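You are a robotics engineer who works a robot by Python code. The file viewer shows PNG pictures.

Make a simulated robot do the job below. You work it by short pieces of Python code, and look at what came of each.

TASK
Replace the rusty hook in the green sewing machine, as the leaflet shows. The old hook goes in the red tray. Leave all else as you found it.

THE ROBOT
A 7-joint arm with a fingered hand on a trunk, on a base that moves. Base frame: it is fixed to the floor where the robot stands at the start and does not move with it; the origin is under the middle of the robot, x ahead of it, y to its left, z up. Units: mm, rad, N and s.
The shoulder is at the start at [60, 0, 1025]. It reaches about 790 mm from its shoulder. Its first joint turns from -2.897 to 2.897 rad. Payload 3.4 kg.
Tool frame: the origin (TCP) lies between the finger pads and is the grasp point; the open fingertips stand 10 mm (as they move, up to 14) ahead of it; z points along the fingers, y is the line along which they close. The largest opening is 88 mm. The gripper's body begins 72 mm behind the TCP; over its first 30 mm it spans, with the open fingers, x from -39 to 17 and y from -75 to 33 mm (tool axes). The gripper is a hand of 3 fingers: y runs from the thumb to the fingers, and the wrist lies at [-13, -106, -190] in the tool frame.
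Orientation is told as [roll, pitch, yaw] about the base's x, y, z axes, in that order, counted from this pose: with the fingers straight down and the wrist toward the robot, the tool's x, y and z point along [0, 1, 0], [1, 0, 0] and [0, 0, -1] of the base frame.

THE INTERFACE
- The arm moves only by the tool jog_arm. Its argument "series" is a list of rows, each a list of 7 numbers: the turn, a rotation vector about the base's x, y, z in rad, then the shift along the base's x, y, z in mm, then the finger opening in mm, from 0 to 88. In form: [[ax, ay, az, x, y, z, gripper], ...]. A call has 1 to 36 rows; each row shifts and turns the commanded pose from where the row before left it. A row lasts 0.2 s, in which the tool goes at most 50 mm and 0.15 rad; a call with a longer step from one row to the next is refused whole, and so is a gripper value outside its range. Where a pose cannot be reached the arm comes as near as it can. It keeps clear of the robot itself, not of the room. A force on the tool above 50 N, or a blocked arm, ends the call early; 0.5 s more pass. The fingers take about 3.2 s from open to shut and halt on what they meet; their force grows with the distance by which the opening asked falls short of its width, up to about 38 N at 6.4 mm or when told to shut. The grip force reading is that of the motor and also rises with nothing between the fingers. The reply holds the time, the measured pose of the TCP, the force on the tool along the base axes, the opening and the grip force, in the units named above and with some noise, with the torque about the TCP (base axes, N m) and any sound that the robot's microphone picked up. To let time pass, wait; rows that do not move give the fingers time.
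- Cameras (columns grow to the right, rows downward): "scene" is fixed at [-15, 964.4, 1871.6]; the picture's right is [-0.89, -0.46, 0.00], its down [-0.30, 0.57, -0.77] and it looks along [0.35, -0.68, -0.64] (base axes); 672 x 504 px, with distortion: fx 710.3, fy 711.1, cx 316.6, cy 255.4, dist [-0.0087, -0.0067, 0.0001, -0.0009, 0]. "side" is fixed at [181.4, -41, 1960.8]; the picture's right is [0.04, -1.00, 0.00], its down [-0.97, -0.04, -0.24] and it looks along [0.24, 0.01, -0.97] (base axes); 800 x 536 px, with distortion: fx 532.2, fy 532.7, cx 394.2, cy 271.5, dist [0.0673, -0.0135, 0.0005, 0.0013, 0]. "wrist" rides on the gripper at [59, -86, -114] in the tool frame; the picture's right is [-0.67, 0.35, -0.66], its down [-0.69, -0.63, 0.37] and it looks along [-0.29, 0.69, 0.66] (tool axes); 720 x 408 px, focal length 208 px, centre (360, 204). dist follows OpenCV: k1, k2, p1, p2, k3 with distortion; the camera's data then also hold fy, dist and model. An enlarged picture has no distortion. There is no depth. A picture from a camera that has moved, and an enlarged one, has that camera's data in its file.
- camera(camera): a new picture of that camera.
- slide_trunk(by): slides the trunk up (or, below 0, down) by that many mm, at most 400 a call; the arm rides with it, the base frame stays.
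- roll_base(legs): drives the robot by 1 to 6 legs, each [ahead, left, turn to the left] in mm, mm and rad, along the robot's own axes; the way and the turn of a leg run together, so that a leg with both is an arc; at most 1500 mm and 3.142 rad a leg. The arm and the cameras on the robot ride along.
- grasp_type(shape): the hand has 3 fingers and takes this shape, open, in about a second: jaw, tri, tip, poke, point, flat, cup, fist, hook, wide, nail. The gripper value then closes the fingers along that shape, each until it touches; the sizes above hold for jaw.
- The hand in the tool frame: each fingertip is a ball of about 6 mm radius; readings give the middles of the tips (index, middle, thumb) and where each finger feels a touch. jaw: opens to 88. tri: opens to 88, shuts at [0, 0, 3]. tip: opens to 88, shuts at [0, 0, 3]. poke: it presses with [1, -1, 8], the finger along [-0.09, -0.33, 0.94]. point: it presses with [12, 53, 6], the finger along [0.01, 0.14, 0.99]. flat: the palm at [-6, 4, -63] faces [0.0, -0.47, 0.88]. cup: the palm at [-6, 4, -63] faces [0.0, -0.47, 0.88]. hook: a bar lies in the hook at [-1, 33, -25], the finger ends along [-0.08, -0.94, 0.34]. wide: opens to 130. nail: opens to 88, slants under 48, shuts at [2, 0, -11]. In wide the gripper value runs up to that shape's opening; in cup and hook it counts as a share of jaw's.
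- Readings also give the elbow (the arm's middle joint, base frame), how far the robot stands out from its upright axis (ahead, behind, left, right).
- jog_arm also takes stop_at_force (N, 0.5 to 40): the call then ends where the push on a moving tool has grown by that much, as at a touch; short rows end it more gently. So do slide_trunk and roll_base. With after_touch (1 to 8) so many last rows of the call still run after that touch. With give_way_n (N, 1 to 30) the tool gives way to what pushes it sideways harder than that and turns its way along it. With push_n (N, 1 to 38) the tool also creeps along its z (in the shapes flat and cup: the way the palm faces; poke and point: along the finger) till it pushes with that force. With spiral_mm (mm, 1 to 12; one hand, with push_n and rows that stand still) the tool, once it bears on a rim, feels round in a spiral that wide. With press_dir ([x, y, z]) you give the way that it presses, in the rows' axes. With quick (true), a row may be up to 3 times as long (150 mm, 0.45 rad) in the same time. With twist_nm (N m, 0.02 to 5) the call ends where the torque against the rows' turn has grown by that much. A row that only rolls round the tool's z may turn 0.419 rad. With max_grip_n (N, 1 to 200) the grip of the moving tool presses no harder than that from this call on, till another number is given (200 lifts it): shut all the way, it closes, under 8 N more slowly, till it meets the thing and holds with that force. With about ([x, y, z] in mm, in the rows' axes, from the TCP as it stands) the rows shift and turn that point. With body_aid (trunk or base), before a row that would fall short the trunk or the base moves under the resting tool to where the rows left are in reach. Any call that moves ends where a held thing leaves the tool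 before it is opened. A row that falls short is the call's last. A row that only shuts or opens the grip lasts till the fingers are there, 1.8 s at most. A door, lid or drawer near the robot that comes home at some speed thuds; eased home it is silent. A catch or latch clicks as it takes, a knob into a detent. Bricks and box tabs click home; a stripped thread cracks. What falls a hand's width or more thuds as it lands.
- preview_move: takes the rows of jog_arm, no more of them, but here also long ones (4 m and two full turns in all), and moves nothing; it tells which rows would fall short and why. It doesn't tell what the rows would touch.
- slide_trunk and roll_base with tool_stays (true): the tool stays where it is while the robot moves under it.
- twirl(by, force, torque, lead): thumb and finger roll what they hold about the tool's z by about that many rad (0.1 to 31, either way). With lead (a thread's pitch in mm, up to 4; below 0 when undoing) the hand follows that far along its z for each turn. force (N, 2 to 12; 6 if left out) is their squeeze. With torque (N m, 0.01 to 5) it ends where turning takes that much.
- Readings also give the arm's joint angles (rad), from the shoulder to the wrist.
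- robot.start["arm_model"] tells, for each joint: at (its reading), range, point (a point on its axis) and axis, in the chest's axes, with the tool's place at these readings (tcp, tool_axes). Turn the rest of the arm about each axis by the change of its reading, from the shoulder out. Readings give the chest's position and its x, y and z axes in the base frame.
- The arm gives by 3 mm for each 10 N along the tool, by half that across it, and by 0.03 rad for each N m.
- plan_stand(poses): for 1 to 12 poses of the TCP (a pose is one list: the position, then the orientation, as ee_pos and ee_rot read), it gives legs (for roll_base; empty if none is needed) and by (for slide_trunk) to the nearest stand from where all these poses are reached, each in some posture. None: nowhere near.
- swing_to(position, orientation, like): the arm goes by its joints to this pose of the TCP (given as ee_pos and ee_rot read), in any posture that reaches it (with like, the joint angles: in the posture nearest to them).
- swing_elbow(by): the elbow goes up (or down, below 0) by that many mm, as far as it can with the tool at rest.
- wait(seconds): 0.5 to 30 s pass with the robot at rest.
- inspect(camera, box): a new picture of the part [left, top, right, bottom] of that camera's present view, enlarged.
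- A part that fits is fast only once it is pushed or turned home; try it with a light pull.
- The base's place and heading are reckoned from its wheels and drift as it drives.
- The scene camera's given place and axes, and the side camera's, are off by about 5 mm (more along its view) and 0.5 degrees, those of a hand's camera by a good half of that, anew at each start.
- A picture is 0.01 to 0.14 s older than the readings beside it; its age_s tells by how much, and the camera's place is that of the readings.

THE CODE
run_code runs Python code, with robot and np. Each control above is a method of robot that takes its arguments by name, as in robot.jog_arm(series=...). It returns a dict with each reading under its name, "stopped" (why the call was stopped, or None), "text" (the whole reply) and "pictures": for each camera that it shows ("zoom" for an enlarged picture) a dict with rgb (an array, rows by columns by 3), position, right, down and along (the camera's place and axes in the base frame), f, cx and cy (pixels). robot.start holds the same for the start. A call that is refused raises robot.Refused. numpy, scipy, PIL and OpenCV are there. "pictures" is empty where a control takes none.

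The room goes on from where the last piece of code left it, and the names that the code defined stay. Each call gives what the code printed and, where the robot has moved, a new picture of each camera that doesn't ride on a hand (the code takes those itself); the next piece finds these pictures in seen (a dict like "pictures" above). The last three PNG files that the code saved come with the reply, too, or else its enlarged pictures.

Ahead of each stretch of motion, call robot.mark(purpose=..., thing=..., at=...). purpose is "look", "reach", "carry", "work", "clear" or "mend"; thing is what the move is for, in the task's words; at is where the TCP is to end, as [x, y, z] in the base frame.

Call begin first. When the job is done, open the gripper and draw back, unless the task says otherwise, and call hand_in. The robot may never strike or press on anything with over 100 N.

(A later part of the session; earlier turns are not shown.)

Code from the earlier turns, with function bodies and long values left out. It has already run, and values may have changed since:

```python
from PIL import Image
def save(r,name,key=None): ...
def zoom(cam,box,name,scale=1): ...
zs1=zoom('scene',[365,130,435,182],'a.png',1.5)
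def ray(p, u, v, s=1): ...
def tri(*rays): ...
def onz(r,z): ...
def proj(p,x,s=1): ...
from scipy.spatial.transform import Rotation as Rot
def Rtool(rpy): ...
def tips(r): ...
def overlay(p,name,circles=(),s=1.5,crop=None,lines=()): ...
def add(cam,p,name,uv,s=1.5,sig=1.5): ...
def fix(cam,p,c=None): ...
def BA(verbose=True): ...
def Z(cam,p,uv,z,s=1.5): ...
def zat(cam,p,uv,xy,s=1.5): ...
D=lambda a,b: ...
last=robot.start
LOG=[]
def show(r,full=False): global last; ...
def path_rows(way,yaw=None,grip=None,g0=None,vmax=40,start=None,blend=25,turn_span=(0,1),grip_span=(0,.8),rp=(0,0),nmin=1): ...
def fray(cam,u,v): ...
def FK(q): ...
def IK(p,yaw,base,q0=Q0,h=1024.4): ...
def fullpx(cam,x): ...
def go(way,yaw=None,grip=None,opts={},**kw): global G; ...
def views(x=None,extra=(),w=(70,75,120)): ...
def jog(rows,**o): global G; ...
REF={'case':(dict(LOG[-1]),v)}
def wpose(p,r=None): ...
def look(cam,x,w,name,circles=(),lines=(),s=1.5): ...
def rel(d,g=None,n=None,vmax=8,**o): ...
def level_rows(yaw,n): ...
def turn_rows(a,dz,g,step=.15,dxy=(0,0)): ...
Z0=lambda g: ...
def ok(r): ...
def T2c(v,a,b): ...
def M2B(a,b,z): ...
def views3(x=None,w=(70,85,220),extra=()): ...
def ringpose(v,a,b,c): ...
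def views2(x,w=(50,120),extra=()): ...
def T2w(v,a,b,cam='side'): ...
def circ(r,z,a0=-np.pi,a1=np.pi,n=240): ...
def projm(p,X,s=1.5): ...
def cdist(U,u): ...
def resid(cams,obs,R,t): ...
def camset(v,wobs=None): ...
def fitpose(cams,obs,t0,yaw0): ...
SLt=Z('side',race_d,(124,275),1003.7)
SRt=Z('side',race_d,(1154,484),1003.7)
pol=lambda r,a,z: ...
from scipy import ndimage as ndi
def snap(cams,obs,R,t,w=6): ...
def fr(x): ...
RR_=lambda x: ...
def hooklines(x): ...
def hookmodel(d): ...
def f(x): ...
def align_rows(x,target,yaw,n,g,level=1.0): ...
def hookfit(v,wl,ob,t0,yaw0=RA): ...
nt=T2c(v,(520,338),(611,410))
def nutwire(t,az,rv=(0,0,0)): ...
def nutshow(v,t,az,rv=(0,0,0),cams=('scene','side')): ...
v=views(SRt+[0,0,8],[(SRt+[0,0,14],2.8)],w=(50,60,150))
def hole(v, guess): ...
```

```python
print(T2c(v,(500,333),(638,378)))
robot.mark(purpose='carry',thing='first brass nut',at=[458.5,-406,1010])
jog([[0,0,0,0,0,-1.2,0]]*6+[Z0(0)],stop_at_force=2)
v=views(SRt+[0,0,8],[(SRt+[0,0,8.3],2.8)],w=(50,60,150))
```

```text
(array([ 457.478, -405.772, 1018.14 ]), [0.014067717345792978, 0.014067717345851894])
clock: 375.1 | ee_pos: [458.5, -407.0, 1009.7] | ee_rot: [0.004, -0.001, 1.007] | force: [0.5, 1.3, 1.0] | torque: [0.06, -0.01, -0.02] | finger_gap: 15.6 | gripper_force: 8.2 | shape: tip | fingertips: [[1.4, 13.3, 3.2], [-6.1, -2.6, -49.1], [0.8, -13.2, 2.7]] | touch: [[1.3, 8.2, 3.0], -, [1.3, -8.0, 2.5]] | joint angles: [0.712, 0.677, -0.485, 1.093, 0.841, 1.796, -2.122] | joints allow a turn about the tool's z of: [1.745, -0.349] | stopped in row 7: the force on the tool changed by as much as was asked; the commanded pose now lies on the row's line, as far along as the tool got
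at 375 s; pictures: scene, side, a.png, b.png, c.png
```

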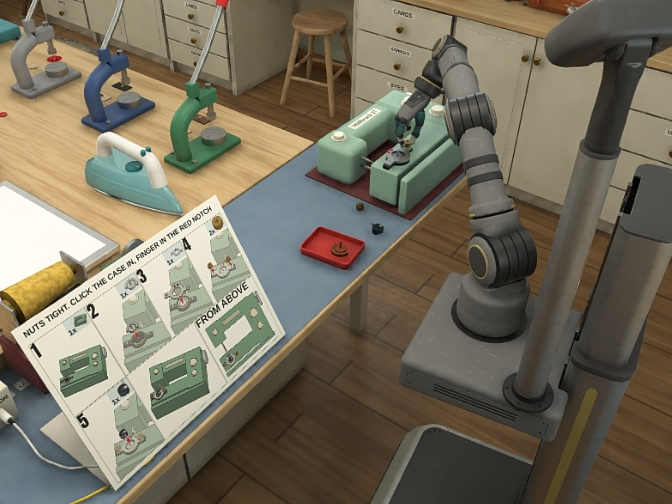

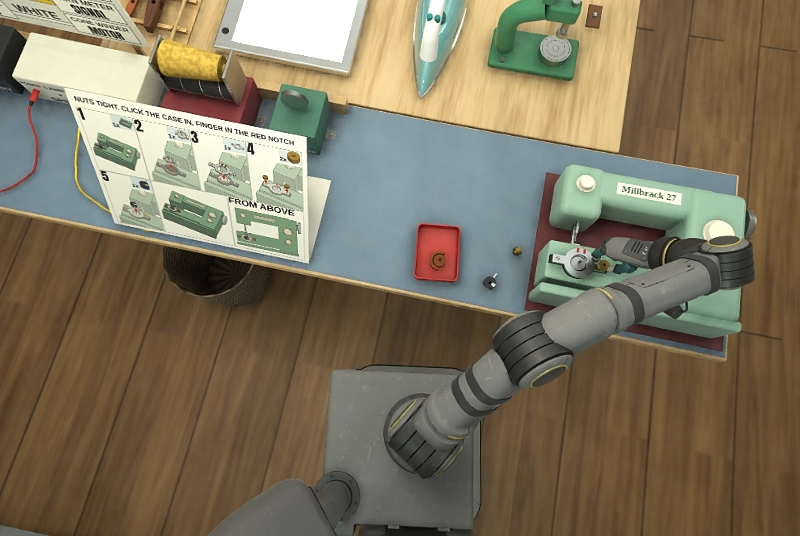

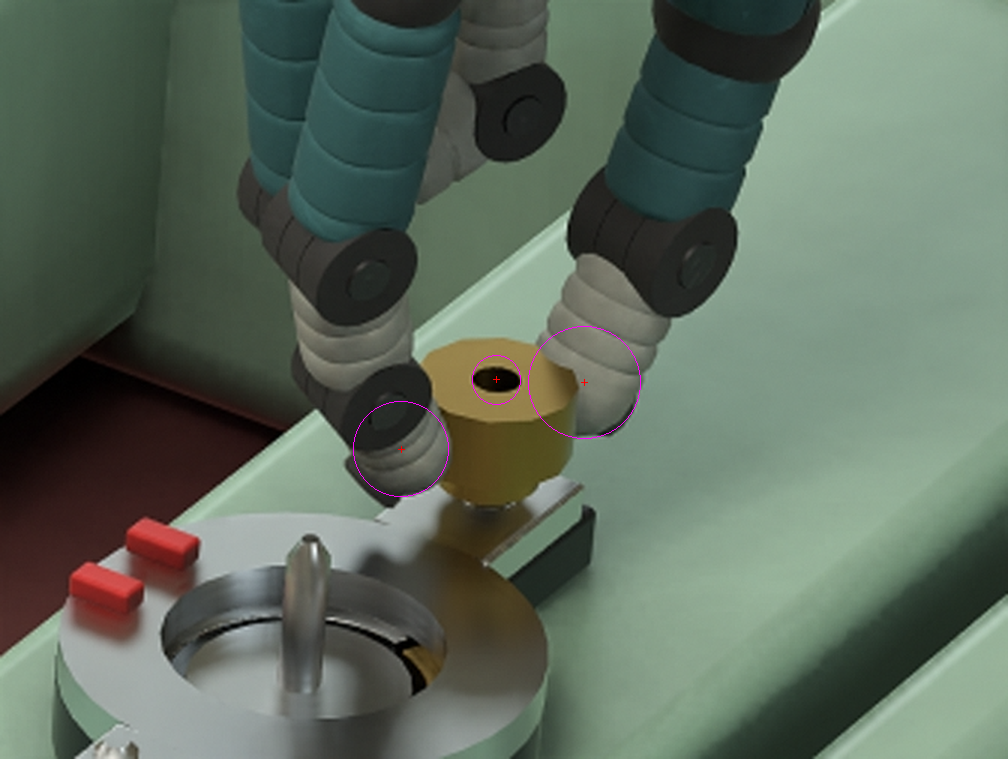

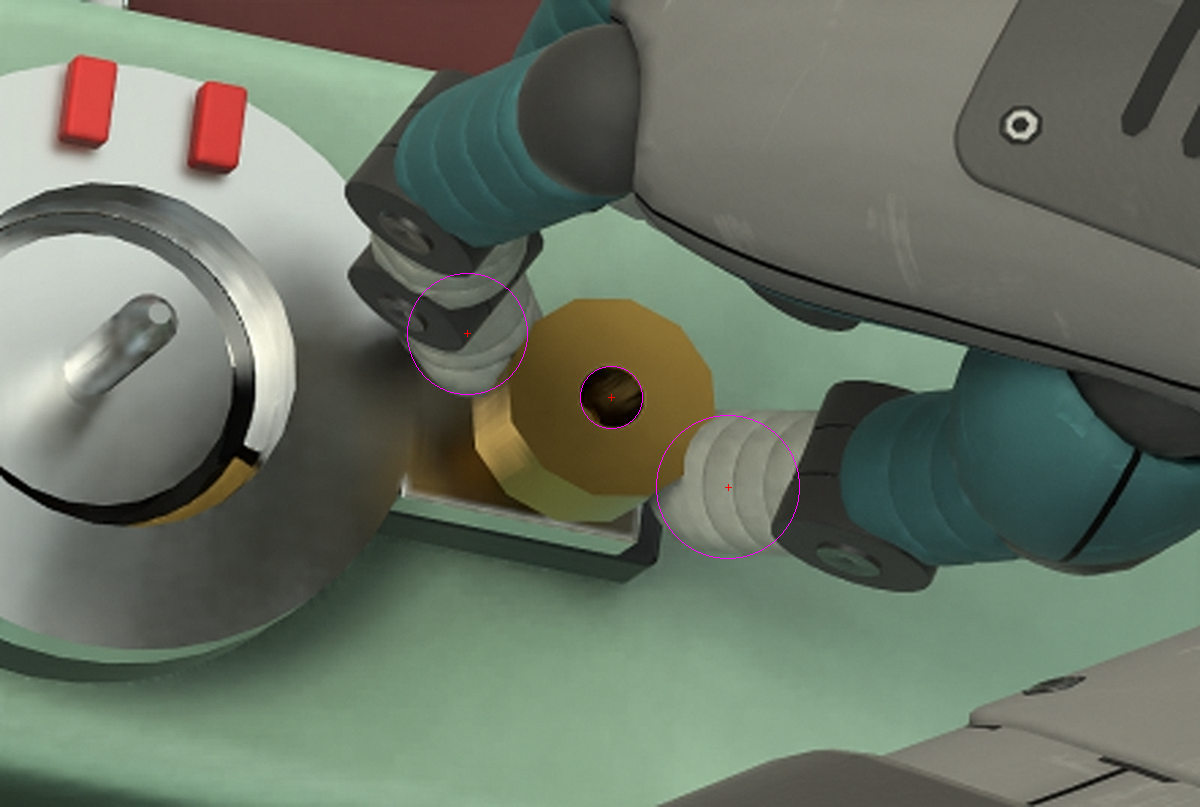

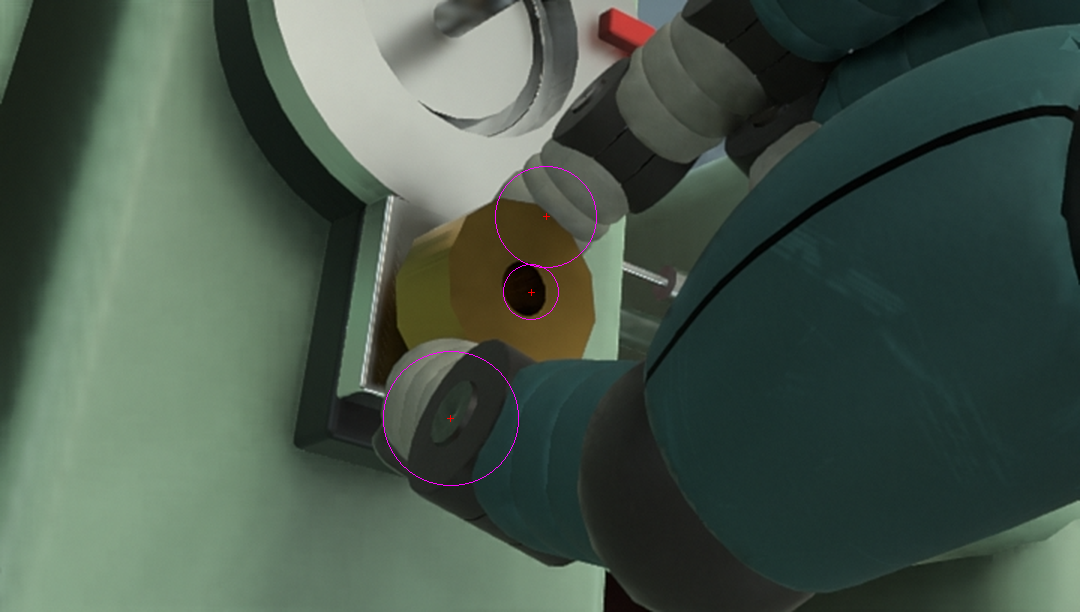

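```python
robot.mark(purpose='work',thing='first brass nut',at=[457.4,-405.6,1008])
ST=5*np.pi/6
rows=turn_rows(-ST,-0.6,0,step=.145,dxy=(0,0.3))
print(robot.preview_move(series=[list(map(float,r)) for r in rows])['text'])
jog(rows,about=[-1.15,0.8,0],twist_nm=0.15)
v=views(SRt+[0,0,8],[(SRt+[0,0,8.3],2.8)],w=(50,60,150))
```

```text
every row is in reach
fingertips at the last pose, as now bent (base frame): [[460.0, -419.0, 1007.0], [452.0, -404.0, 1059.0], [461.0, -393.0, 1008.0]]
clock: 379.7 | ee_pos: [455.2, -406.5, 1009.9] | ee_rot: [0.004, -0.004, -1.611] | force: [-0.5, 2.2, -0.3] | torque: [0.02, -0.06, 0.03] | finger_gap: 13.5 | gripper_force: 7.9 | shape: tip | fingertips: [[0.8, 11.5, 2.7], [-6.1, -2.6, -49.1], [2.2, -13.3, 3.2]] | touch: [[1.2, 9.0, 2.8], -, [0.5, -9.7, 2.9]] | joint angles: [-0.012, 0.155, -0.67, 1.813, -0.559, 0.894, 1.262] | joints allow a turn about the tool's z of: [1.571, -0.698]
at 380 s; pictures: scene, side, a.png, b.png, c.png
```

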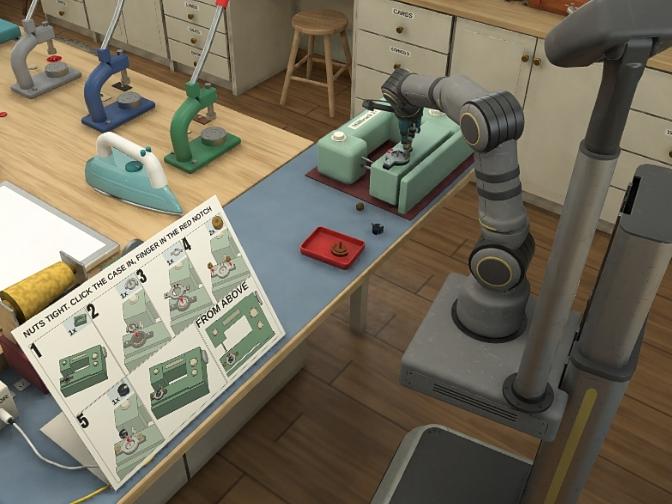

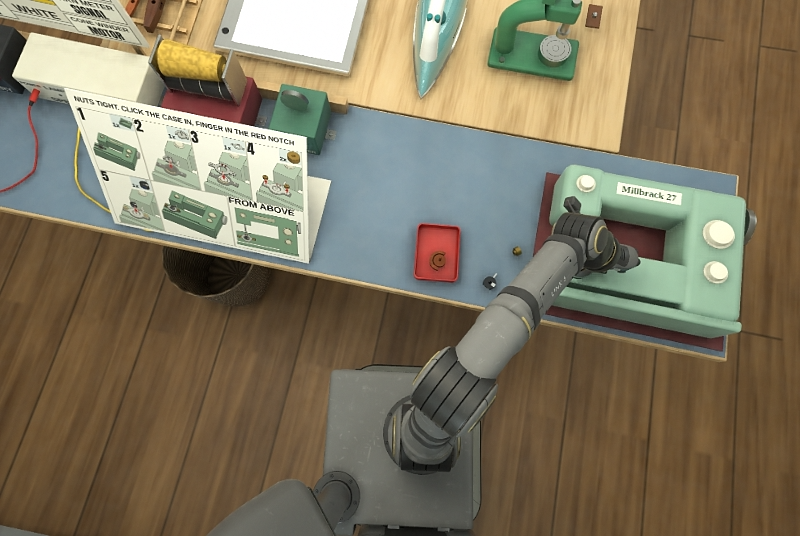

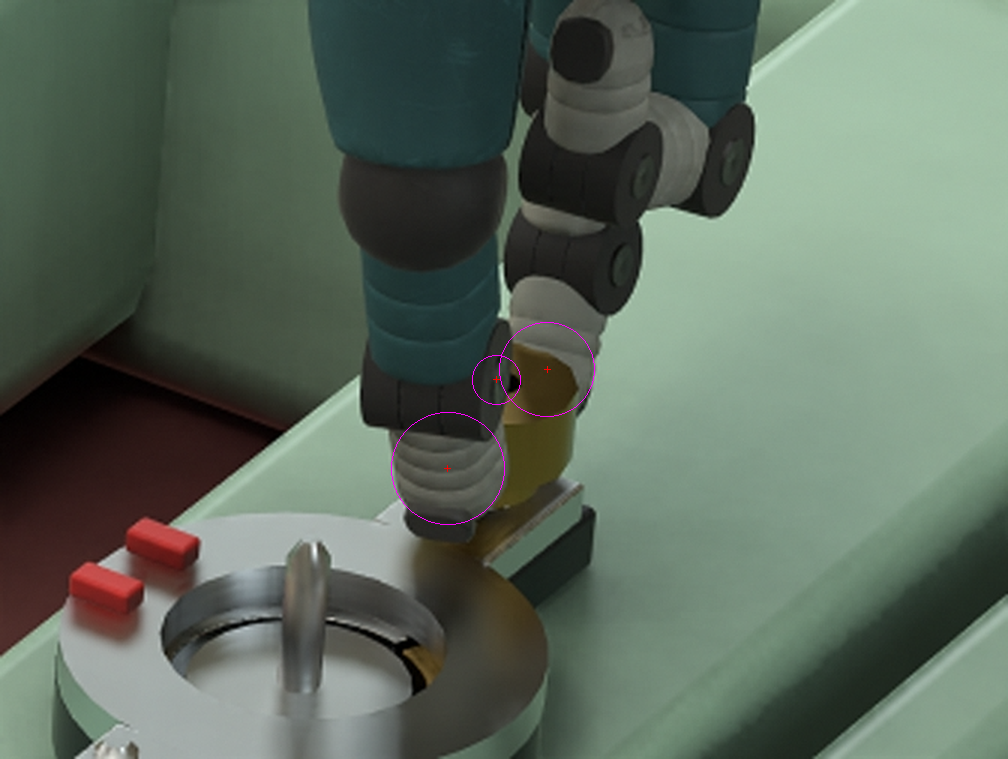

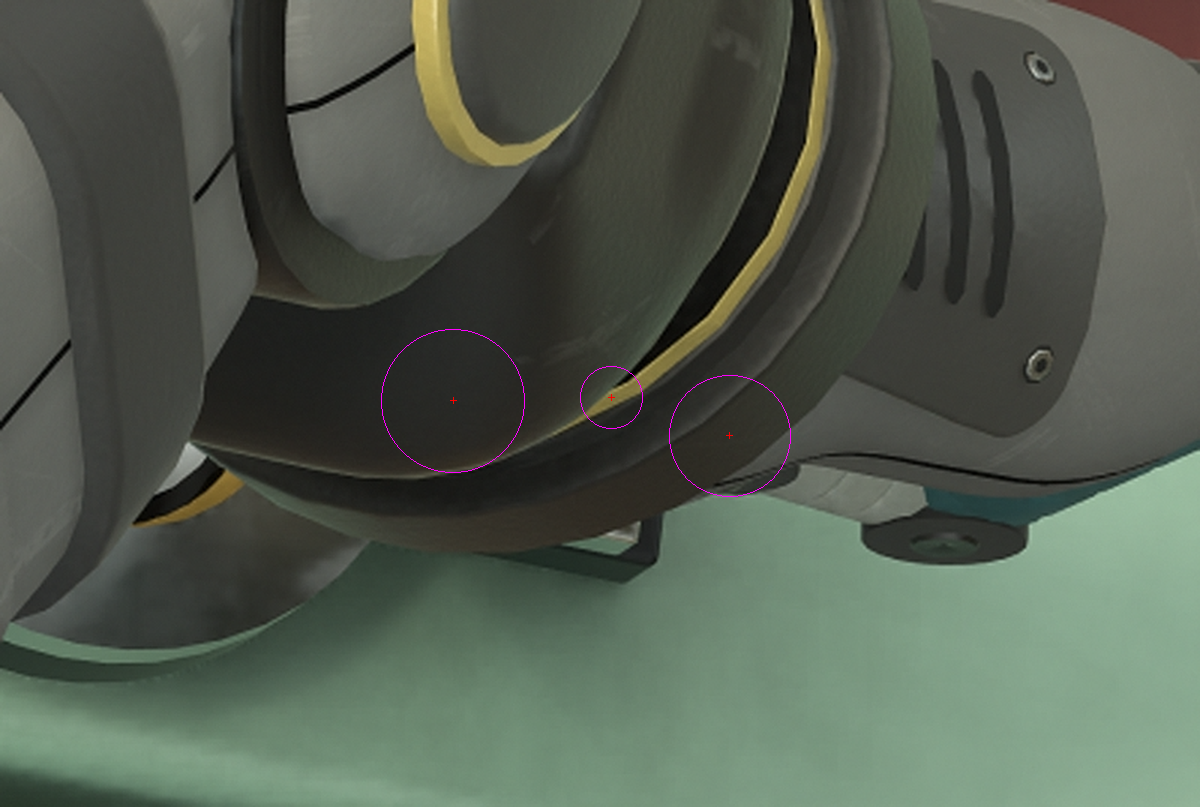

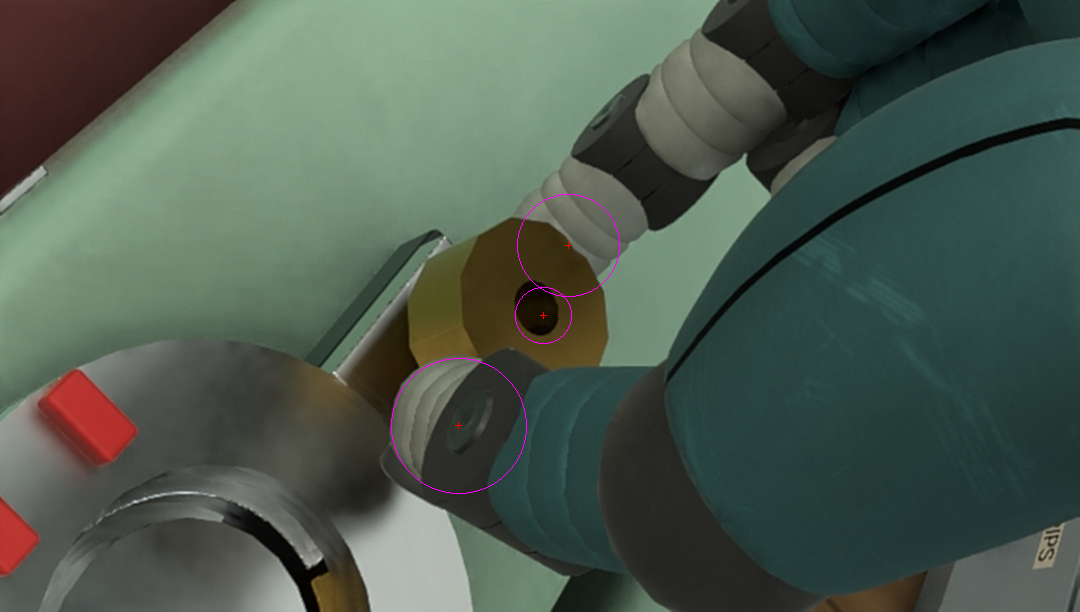

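```python
ok(jog([Z0(26)]+turn_rows(ST,0,26,step=.2,dxy=(1.8,0.9))))
v=views(SRt+[0,0,8],[(SRt+[0,0,8.3],2.8)],w=(50,60,150))
def nutz(p,S,z0=1011):
    q=fix('scene',p);u=proj(q,np.array([S[0],S[1],z0]),1.5);im=np.array(Image.fromarray(np.array(p['rgb']).astype(np.uint8)).resize((int(p['rgb'].shape[1]*1.5),int(p['rgb'].shape[0]*1.5)),Image.LANCZOS),float)
    k=q['f']*1.5/((S-q['position'])@q['along'])
    x0,x1,y0,y1=int(u[0]-3.8*k),int(u[0]+3.8*k),int(u[1]-3.3*k),int(u[1]+3.3*k)
    c=im[y0:y1,x0:x1,0];th=(np.percentile(c,80)+np.percentile(c,3))/2;m=c<th
    lab,n=ndi.label(m);m=lab==np.argmax(np.bincount(lab[m]));yy,xx=np.nonzero(m);uv=(xx.mean()+x0,yy.mean()+y0)
    return np.round(uv,1),zat('scene',p,uv,S).round(2),m.sum()
print(nutz(v[0],SRt))
```

```text
clock: 384.2 | ee_pos: [457.7, -404.2, 1010.7] | ee_rot: [0.001, 0.002, 1.006] | force: [0.3, 0.6, 0.0] | torque: [0.01, 0.0, 0.0] | finger_gap: 26.3 | gripper_force: 0.1 | shape: tip | fingertips: [[0.2, 18.7, 3.4], [-6.7, -2.4, -40.5], [0.7, -20.5, 3.0]] | joint angles: [0.703, 0.661, -0.492, 1.115, 0.838, 1.785, -2.128] | joints allow a turn about the tool's z of: [1.745, -0.349]
(array([495.8, 382. ]), array([ 457.37, -405.63, 1011.72]), np.int64(946))
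at 384 s; pictures: scene, side, a.png, b.png, c.png
```

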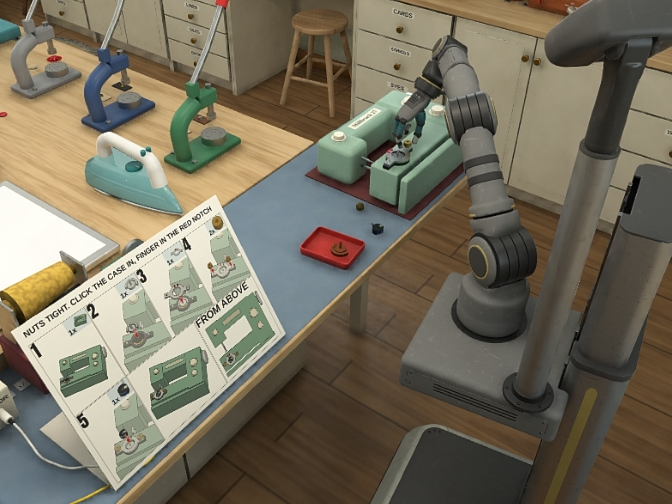

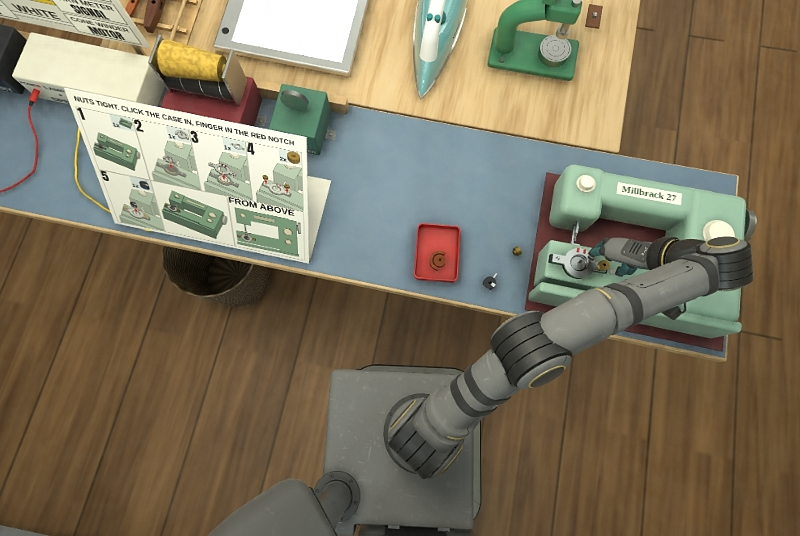

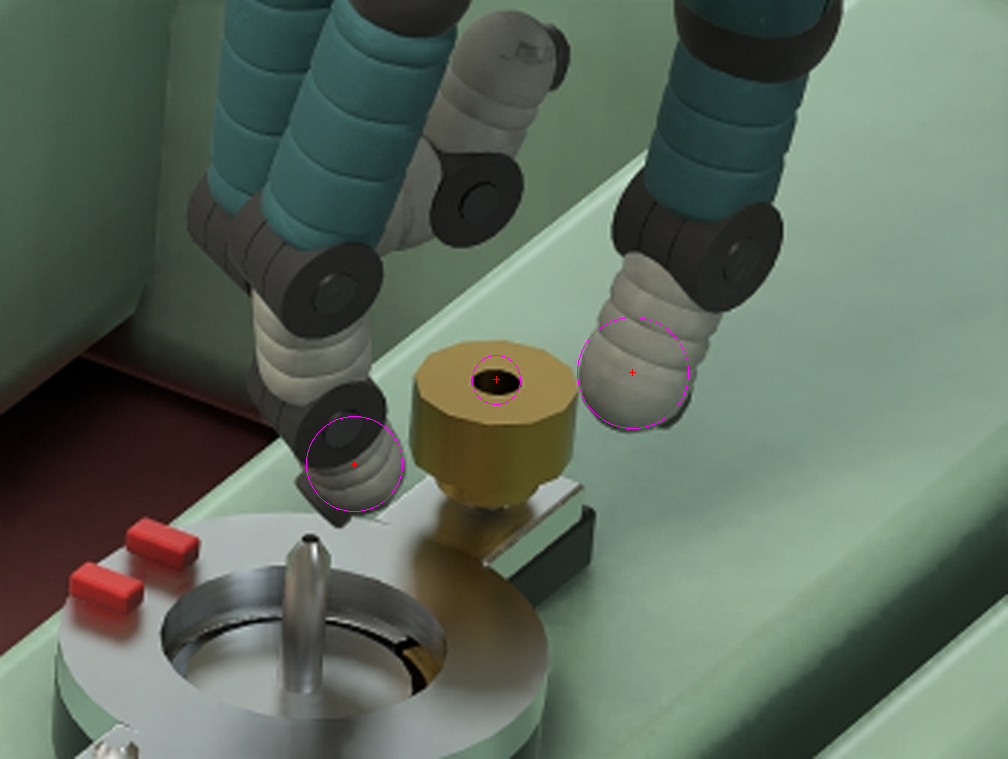

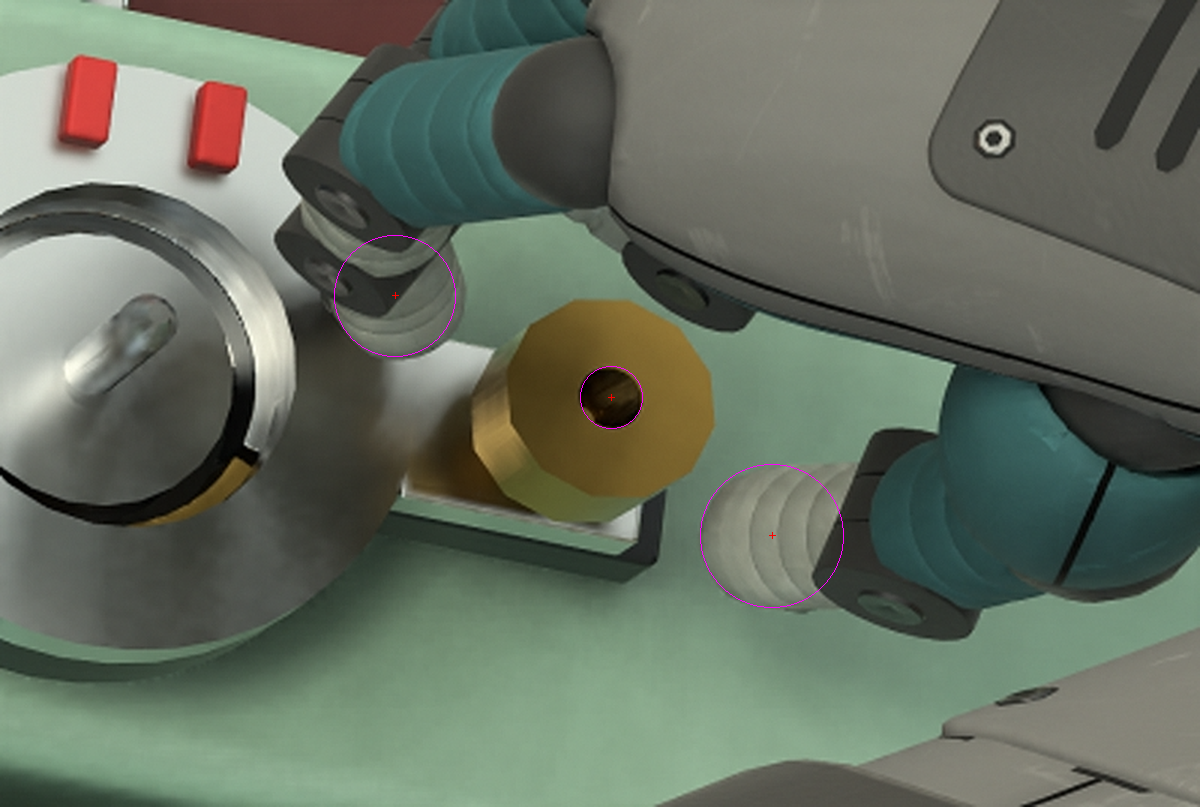

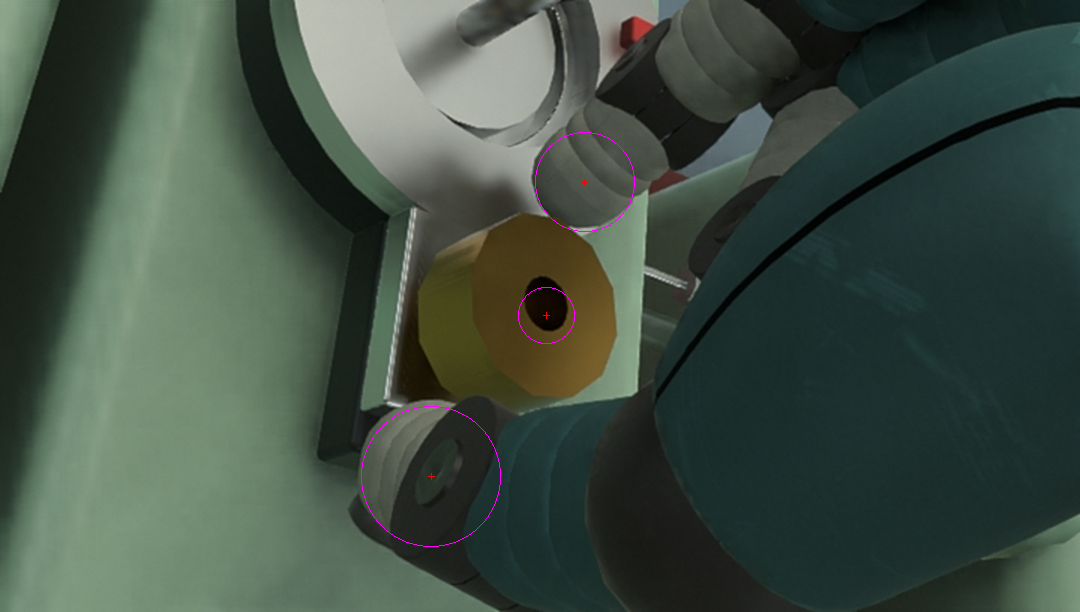

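```python
def stroke(S,zprev,a=ST,g=8):
    global v
    jog([Z0(0)],max_grip_n=g)
    r=jog(turn_rows(-a,-0.8*a/2/np.pi,0,step=.145),twist_nm=0.15)
    if r['stopped']: return None
    e=np.array(S[:2])-np.array(r['ee_pos'][:2])
    ok(jog([Z0(26)]+turn_rows(a,0,26,step=.2)))
    p=look('scene',S+[0,0,8],50,'a.png');z=nutz(p,S,zprev-.3);print('NUT',z)
    return z[1][2]
zn=1011.72
for k in range(5):
    z=stroke(SRt,zn)
    if z is None or zn-z<0.2: zn=z;break
    zn=z
    if np.linalg.norm(np.array(last['ee_pos'][:2])-SRt[:2])>3: break
v=views(SRt+[0,0,8],[(SRt+[0,0,6.1],2.8)],w=(50,60,150))
```

```text
clock: 385.9 | ee_pos: [457.4, -404.1, 1010.8] | ee_rot: [0.001, 0.002, 1.006] | force: [-1.4, 0.4, 0.0] | mean force: [-0.23, -0.03, -0.03] | torque: [-0.01, 0.0, -0.02] | finger_gap: 14.2 | gripper_force: 4.2 | shape: tip | fingertips: [[1.3, 11.6, 2.2], [-7.2, -3.7, -46.2], [1.3, -14.2, 2.1]] | touch: [[0.3, 9.2, 3.0], -, [-0.7, -10.5, 2.1]] | joint angles: [0.703, 0.661, -0.492, 1.117, 0.836, 1.785, -2.128] | joints allow a turn about the tool's z of: [1.745, -0.349]
clock: 390.5 | ee_pos: [458.2, -404.5, 1010.2] | ee_rot: [0.008, 0.001, -1.615] | force: [0.6, -0.7, -0.4] | torque: [-0.01, 0.01, 0.06] | finger_gap: 13.3 | gripper_force: 3.5 | shape: tip | fingertips: [[0.0, 13.6, 2.5], [-7.7, -2.3, -46.7], [0.4, -12.5, 3.3]] | touch: [[0.5, 9.5, 3.6], -, [0.9, -7.7, 2.8]] | joint angles: [-0.091, 0.173, -0.757, 1.806, -0.529, 0.89, 1.253] | joints allow a turn about the tool's z of: [1.571, -0.698]
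clock: 395.1 | ee_pos: [457.4, -405.1, 1009.8] | ee_rot: [0.008, -0.004, 1.004] | force: [-0.9, -1.0, 1.0] | torque: [0.04, 0.0, 0.04] | finger_gap: 24.8 | gripper_force: 0.0 | shape: tip | fingertips: [[0.1, 18.8, 4.6], [-8.2, -3.2, -40.1], [-0.6, -19.3, 3.0]] | joint angles: [0.682, 0.677, -0.532, 1.107, 0.864, 1.805, -2.131] | joints allow a turn about the tool's z of: [1.745, -0.349]
NUT (array([495.7, 384.2]), array([ 457.36, -405.64, 1011.42]), np.int64(944))
clock: 396.6 | ee_pos: [457.5, -405.4, 1009.6] | ee_rot: [0.007, -0.003, 1.003] | force: [0.4, -1.0, 0.1] | mean force: [0.18, 0.13, -0.02] | torque: [0.02, -0.02, -0.04] | finger_gap: 11.1 | gripper_force: 7.9 | shape: tip | fingertips: [[1.2, 12.1, 4.0], [-6.6, -3.4, -45.2], [0.9, -14.5, 2.5]] | touch: [[1.6, 8.1, 4.0], -, [0.5, -10.5, 3.1]] | joint angles: [0.682, 0.677, -0.532, 1.107, 0.866, 1.805, -2.129] | joints allow a turn about the tool's z of: [1.745, -0.349]
clock: 401.1 | ee_pos: [458.0, -405.1, 1010.3] | ee_rot: [0.004, 0.001, -1.608] | force: [-0.6, -3.2, 0.1] | torque: [0.01, 0.02, -0.02] | finger_gap: 11.0 | gripper_force: 8.4 | shape: tip | fingertips: [[-0.4, 12.6, 3.8], [-7.3, -2.4, -49.3], [2.1, -13.6, 3.2]] | touch: [[1.2, 8.7, 3.5], -, [0.8, -7.4, 3.0]] | joint angles: [-0.143, 0.182, -0.815, 1.808, -0.511, 0.881, 1.236] | joints allow a turn about the tool's z of: [1.571, -0.698]
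clock: 405.7 | ee_pos: [457.8, -405.0, 1009.9] | ee_rot: [0.001, 0.0, 1.008] | force: [0.2, 0.6, -0.2] | torque: [0.0, 0.01, 0.01] | finger_gap: 26.8 | gripper_force: 0.1 | shape: tip | fingertips: [[0.2, 18.5, 3.2], [-7.8, -2.6, -39.7], [-0.4, -19.0, 3.4]] | joint angles: [0.674, 0.677, -0.546, 1.115, 0.871, 1.801, -2.147] | joints allow a turn about the tool's z of: [1.571, -0.349]
NUT (array([495.6, 386.6]), array([ 457.35, -405.64, 1011.1 ]), np.int64(932))
clock: 407.8 | ee_pos: [457.8, -405.0, 1008.5] | ee_rot: [0.001, 0.0, 1.006] | force: [-1.3, -1.2, 0.8] | mean force: [-0.63, -0.27, 0.11] | torque: [0.01, -0.01, -0.02] | finger_gap: 14.5 | gripper_force: 3.9 | shape: tip | fingertips: [[0.5, 13.7, 3.1], [-6.7, -2.9, -47.1], [0.2, -15.3, 3.2]] | touch: [[-0.2, 9.2, 3.0], -, [0.2, -9.3, 2.6]] | joint angles: [0.674, 0.677, -0.546, 1.115, 0.871, 1.799, -2.145] | joints allow a turn about the tool's z of: [1.571, -0.349]
clock: 413.0 | ee_pos: [458.1, -404.5, 1008.4] | ee_rot: [0.005, 0.001, -1.609] | force: [0.0, -1.4, 0.5] | torque: [-0.02, 0.0, -0.01] | finger_gap: 15.7 | gripper_force: 8.2 | shape: tip | fingertips: [[0.9, 13.0, 3.0], [-6.9, -2.0, -49.4], [1.6, -12.1, 1.9]] | touch: [[0.6, 9.9, 2.5], -, [0.8, -8.4, 1.8]] | joint angles: [-0.206, 0.192, -0.887, 1.81, -0.487, 0.876, 1.222] | joints allow a turn about the tool's z of: [1.571, -0.698]
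clock: 417.7 | ee_pos: [457.3, -404.0, 1010.7] | ee_rot: [0.003, 0.002, 1.009] | force: [0.9, -0.2, 1.0] | torque: [-0.02, -0.02, 0.01] | finger_gap: 25.3 | gripper_force: 0.2 | shape: tip | fingertips: [[0.3, 18.8, 3.1], [-7.3, -2.7, -39.8], [-0.6, -20.0, 2.2]] | joint angles: [0.674, 0.677, -0.545, 1.108, 0.867, 1.806, -2.14] | joints allow a turn about the tool's z of: [1.571, -0.349]
NUT (array([495.3, 388.7]), array([ 457.37, -405.64, 1010.82]), np.int64(931))
clock: 419.1 | ee_pos: [456.3, -404.4, 1010.1] | ee_rot: [0.003, 0.002, 1.007] | force: [-1.3, 3.0, 1.0] | mean force: [-0.15, 0.83, 0.1] | torque: [0.02, 0.0, 0.03] | finger_gap: 13.7 | gripper_force: 8.1 | shape: tip | fingertips: [[1.4, 12.8, 4.1], [-6.5, -2.7, -45.4], [1.4, -13.3, 1.4]] | touch: [[-0.9, 9.1, 3.8], -, [-0.8, -10.1, 2.2]] | joint angles: [0.674, 0.675, -0.546, 1.112, 0.867, 1.805, -2.14] | joints allow a turn about the tool's z of: [1.571, -0.349]
clock: 423.7 | ee_pos: [458.2, -404.3, 1010.5] | ee_rot: [0.006, -0.006, -1.603] | force: [0.6, -3.6, 0.0] | torque: [0.02, 0.0, 0.02] | finger_gap: 13.5 | gripper_force: 7.8 | shape: tip | fingertips: [[0.0, 12.9, 3.3], [-7.4, -2.3, -48.9], [1.1, -12.9, 1.7]] | touch: [[-0.3, 9.0, 3.0], -, [0.9, -8.0, 1.3]] | joint angles: [-0.241, 0.194, -0.925, 1.813, -0.483, 0.869, 1.216] | joints allow a turn about the tool's z of: [1.571, -0.698]
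clock: 428.4 | ee_pos: [458.2, -404.5, 1010.6] | ee_rot: [0.0, 0.001, 1.007] | force: [0.2, 0.3, 0.0] | torque: [0.02, -0.01, 0.02] | finger_gap: 28.7 | gripper_force: 0.0 | shape: tip | fingertips: [[0.4, 20.7, 2.8], [-8.1, -3.3, -40.4], [0.1, -19.5, 1.4]] | joint angles: [0.665, 0.681, -0.56, 1.108, 0.876, 1.806, -2.143] | joints allow a turn about the tool's z of: [1.571, -0.349]
NUT (array([495., 391.]), array([ 457.37, -405.63, 1010.52]), np.int64(945))
clock: 430.0 | ee_pos: [458.3, -404.3, 1010.5] | ee_rot: [0.0, 0.002, 1.005] | force: [-0.1, -1.0, 0.4] | mean force: [0.39, 0.03, 0.12] | torque: [0.01, 0.0, -0.03] | finger_gap: 16.8 | gripper_force: 5.2 | shape: tip | fingertips: [[1.2, 12.5, 3.0], [-6.9, -2.5, -45.5], [-0.3, -15.3, 1.7]] | touch: [[0.7, 9.0, 2.7], -, [0.0, -10.5, 1.9]] | joint angles: [0.665, 0.679, -0.56, 1.11, 0.876, 1.805, -2.143] | joints allow a turn about the tool's z of: [1.571, -0.349]
clock: 434.6 | ee_pos: [457.9, -404.6, 1010.0] | ee_rot: [0.008, -0.006, -1.607] | force: [0.5, -3.3, -0.3] | torque: [-0.04, 0.02, 0.02] | finger_gap: 15.0 | gripper_force: 8.4 | shape: tip | fingertips: [[-0.4, 11.7, 3.5], [-6.6, -2.3, -50.0], [-0.2, -13.5, 2.0]] | touch: [[0.3, 9.3, 3.5], -, [0.4, -8.5, 2.8]] | joint angles: [-0.291, 0.209, -0.986, 1.815, -0.457, 0.859, 1.203] | joints allow a turn about the tool's z of: [1.571, -0.698]
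clock: 439.8 | ee_pos: [458.6, -404.6, 1010.6] | ee_rot: [0.003, 0.003, 1.012] | force: [0.5, -0.4, 0.2] | torque: [0.0, 0.02, -0.01] | finger_gap: 24.1 | gripper_force: 0.1 | shape: tip | fingertips: [[0.2, 19.1, 4.7], [-7.2, -3.3, -40.5], [0.2, -19.9, 3.2]] | joint angles: [0.634, 0.698, -0.621, 1.1, 0.913, 1.827, -2.155] | joints allow a turn about the tool's z of: [1.745, -0.349]
NUT (array([494.8, 393.2]), array([ 457.37, -405.63, 1010.21]), np.int64(942))
at 440 s; pictures: scene, side, a.png, b.png, c.png
```

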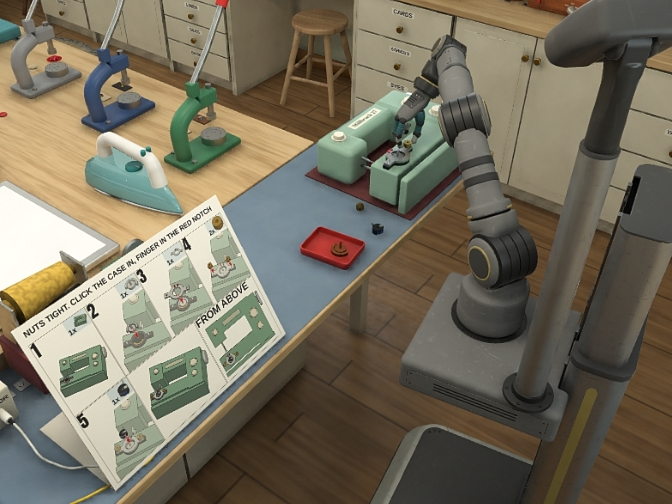

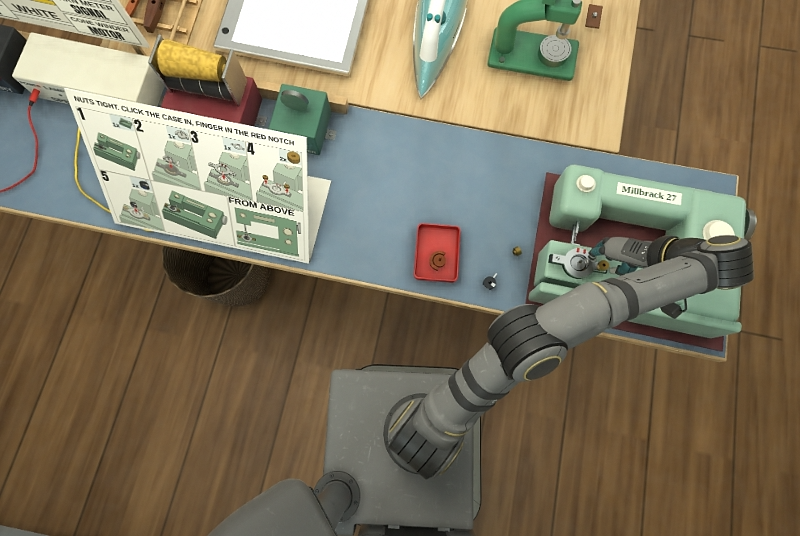

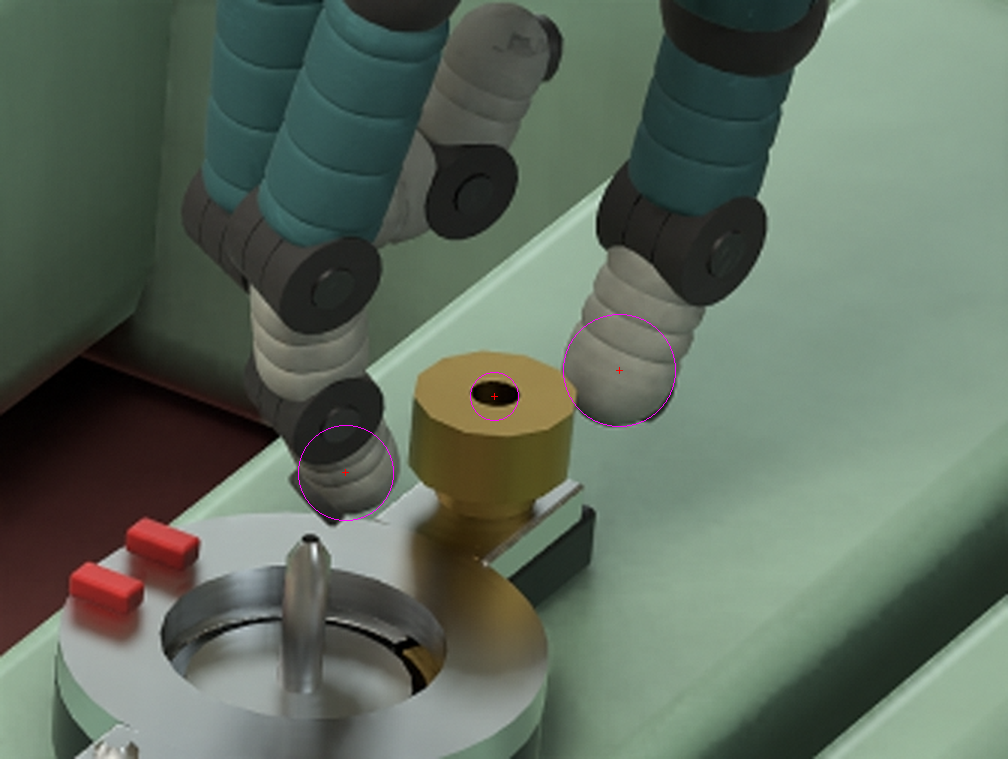

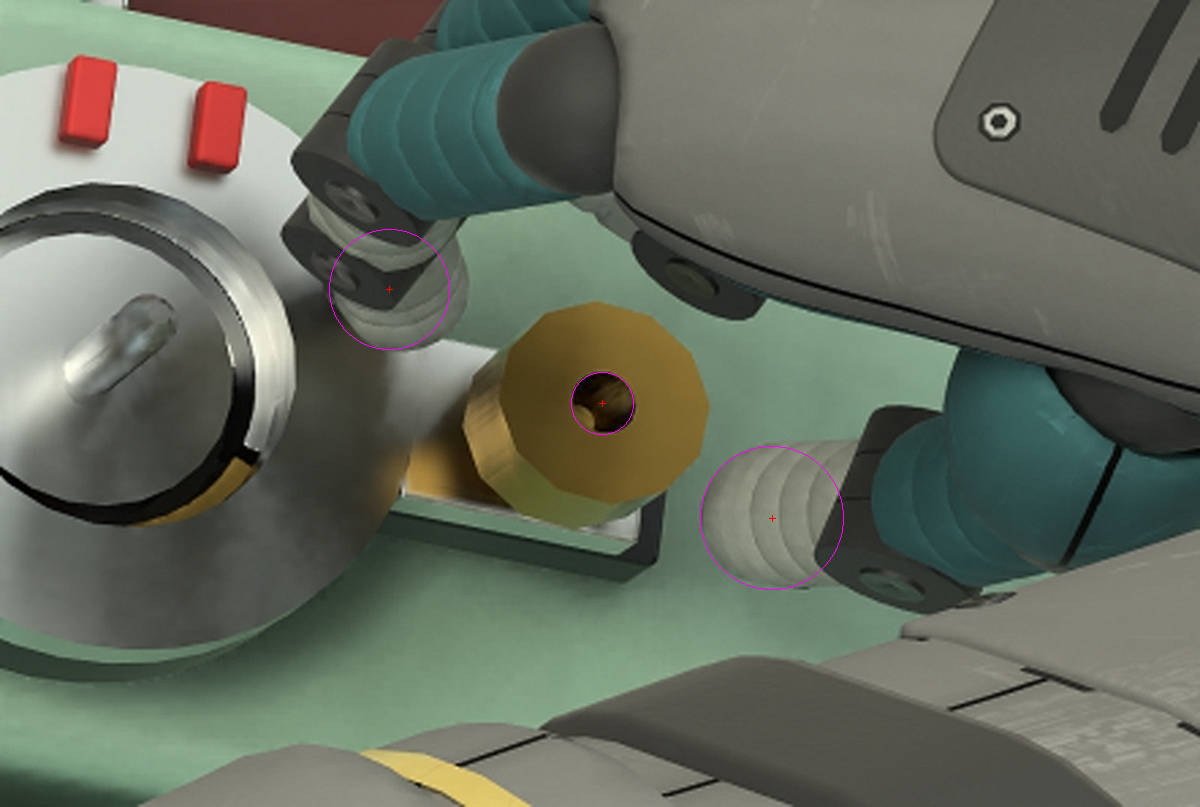

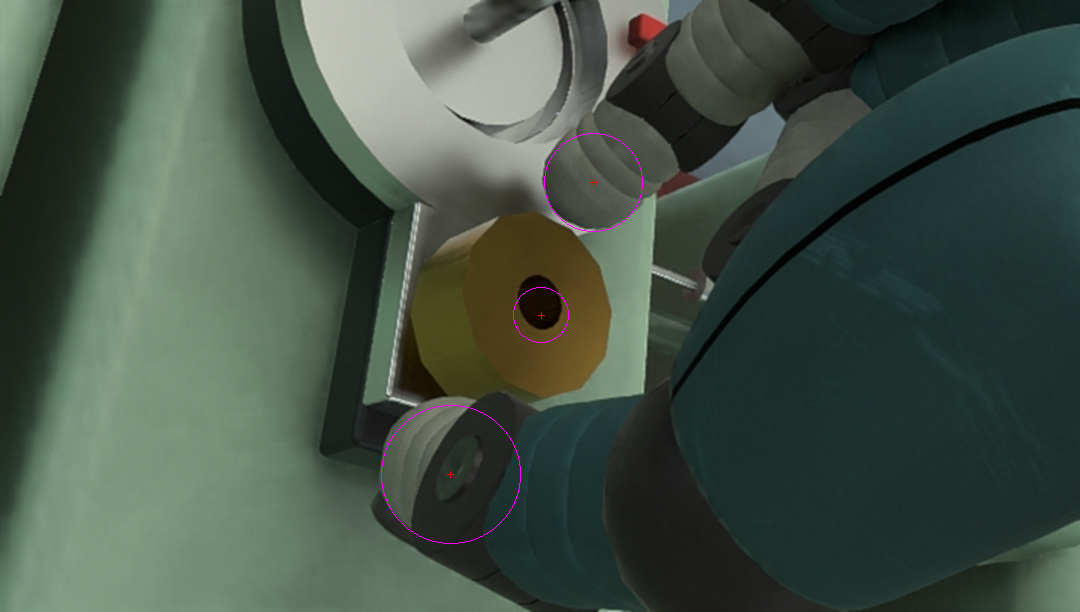

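```python
for nm,p in (('zs1',zs1),('case',REF['case'][0]),('case_up',REF['case_up'][0]),('nutL_open',REF['nutL_open'][0])):
    for S in (SLt,SRt):
        try: print(nm,nutz(p,S,1009.8))
        except Exception as e: print(nm,e)
print(LOG[12]['text']);print(LOG[13]['text']);print(LOG[18]['text'])
```

```text
zs1 (array([344.7, 396.6]), array([ 470.9 , -326.48, 1009.74]), np.int64(519))
zs1 (array([612.2, 183.9]), array([ 457.44, -405.61, 1009.68]), np.int64(479))
case 'right'
case 'right'
case_up 'right'
case_up 'right'
nutL_open 'right'
nutL_open 'right'
clock: 52.3
ee_pos: [470.4, -327.8, 1008.9]
ee_rot: [-0.006, 0.005, 0.217]
force: [0.8, 0.4, 0.3]
mean force: [0.44, 1.36, -0.09]
torque: [0.0, 0.02, 0.04]
finger_gap: 16.9
gripper_force: 0.0
shape: tip
fingertips: [[-0.3, 13.9, 3.6], [-6.6, -1.8, -49.1], [0.6, -15.1, 3.6]]
touch: [[1.3, 9.4, 2.8], -, -]
joint angles: [0.794, 0.075, -0.086, 1.874, 0.7, 0.988, -1.435]
elbow: [180.2, -129.7, 1285.2]
trunk travel left (down, up): [-498.0, 92.0]
robot x, y, heading: [86.7, -87.0, -0.002]
stands out: [425.0, 278.0, 275.0, 322.0]
chest position: [84.3, -87.5, 1025.3]
chest axes: [[1.0, 0.0001, 0.0005], [-0.0001, 1.0, -0.0002], [-0.0005, 0.0002, 1.0]]
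fingers rolled: -6.283
strokes: 3
clock: 105.1
ee_pos: [469.8, -328.9, 1016.3]
ee_rot: [-0.019, 0.013, 1.609]
force: [0.6, -0.9, -0.1]
torque: [0.0, 0.01, -0.03]
finger_gap: 14.7
gripper_force: 6.8
shape: tip
fingertips: [[1.7, 13.3, 2.6], [-7.9, -1.8, -50.0], [-0.9, -13.5, 2.9]]
touch: [[0.9, 9.1, 2.2], -, [-1.1, -8.3, 2.8]]
joint angles: [0.66, 0.585, -0.206, 1.157, 0.532, 1.894, -2.431]
elbow: [271.5, -197.5, 1224.4]
trunk travel left (down, up): [-498.0, 92.0]
robot x, y, heading: [86.7, -87.0, -0.002]
stands out: [450.0, 278.0, 275.0, 404.0]
chest position: [84.6, -87.7, 1025.3]
chest axes: [[1.0, 0.0001, 0.0003], [-0.0001, 1.0, 0.0001], [-0.0003, -0.0001, 1.0]]
fingers rolled: -13.963
strokes: 5
stopped: it has come off its thread and is still held
clock: 185.1
ee_pos: [456.5, -405.6, 1012.1]
ee_rot: [-0.008, 0.006, 1.1]
force: [0.1, 0.0, -0.2]
mean force: [0.32, 0.12, -0.05]
torque: [0.01, -0.03, 0.0]
finger_gap: 21.0
gripper_force: 0.1
shape: tip
fingertips: [[-0.1, 16.0, 3.6], [-7.5, -4.4, -41.2], [0.3, -17.7, 4.3]]
joint angles: [0.906, 0.66, -0.133, 1.052, 0.63, 1.766, -2.11]
elbow: [254.8, -242.1, 1210.4]
trunk travel left (down, up): [-498.0, 92.0]
robot x, y, heading: [86.7, -87.0, -0.002]
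stands out: [406.0, 278.0, 275.0, 474.0]
chest position: [84.5, -87.9, 1025.3]
chest axes: [[1.0, 0.0001, 0.0004], [-0.0001, 1.0, 0.0002], [-0.0004, -0.0002, 1.0]]
fingers rolled: -8.203
strokes: 8
at 440 s; pictures: none, as the robot has not moved
```

```python
def stroke(S,zprev,a=ST,g=8,d=(0,0,0),dret=(0,0,0)):
    jog([[0,0,0,*d,22],Z0(0)] if np.any(d) else [Z0(0)],max_grip_n=g)
    r=jog(turn_rows(-a,-0.8*a/2/np.pi,0,step=.145),twist_nm=0.15)
    if r['stopped']: return None
    ok(jog([Z0(26)]+turn_rows(a,dret[2],26,step=.2,dxy=dret[:2])))
    p=look('scene',S+[0,0,8],50,'a.png');z=nutz(p,S,zprev-.3);print('NUT',z)
    return z[1][2]
zn=stroke(SRt,zn,d=(-0.6,-1.0,-2.0))
v=views(SRt+[0,0,8],[(SRt+[0,0,6.0],2.8)],w=(50,60,150))
```

```text
clock: 441.2 | ee_pos: [458.7, -405.3, 1008.2] | ee_rot: [0.003, 0.003, 1.012] | force: [0.7, -0.2, 1.1] | torque: [-0.01, 0.01, 0.02] | finger_gap: 14.6 | gripper_force: 3.4 | shape: tip | fingertips: [[0.1, 14.0, 3.6], [-7.7, -3.2, -44.7], [-0.1, -13.4, 3.2]] | touch: [[1.0, 10.0, 3.0], -, [1.5, -9.1, 2.7]] | joint angles: [0.637, 0.703, -0.62, 1.1, 0.913, 1.826, -2.159] | joints allow a turn about the tool's z of: [1.745, -0.349]
clock: 445.8 | ee_pos: [457.9, -403.4, 1007.2] | ee_rot: [0.009, 0.003, -1.607] | force: [-2.7, -0.6, 0.4] | torque: [-0.03, 0.0, 0.03] | finger_gap: 16.1 | gripper_force: 8.3 | shape: tip | fingertips: [[0.1, 12.1, 3.3], [-6.9, -1.7, -49.0], [-0.4, -12.6, 2.7]] | touch: [[0.9, 9.8, 3.3], -, [0.3, -8.4, 2.2]] | joint angles: [-0.38, 0.257, -1.107, 1.815, -0.372, 0.84, 1.143] | joints allow a turn about the tool's z of: [1.571, -0.698]
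clock: 450.3 | ee_pos: [457.8, -404.9, 1009.0] | ee_rot: [0.001, 0.001, 1.011] | force: [-0.4, 0.0, -1.0] | torque: [-0.02, 0.0, 0.0] | finger_gap: 27.8 | gripper_force: 0.1 | shape: tip | fingertips: [[0.9, 18.9, 2.6], [-7.1, -2.6, -40.2], [-0.4, -18.7, 1.9]] | joint angles: [0.648, 0.691, -0.595, 1.11, 0.895, 1.812, -2.157] | joints allow a turn about the tool's z of: [1.745, -0.349]
NUT (array([494.7, 395.5]), array([ 457.36, -405.64, 1009.91]), np.int64(928))
at 450 s; pictures: scene, side, a.png, b.png, c.png
```

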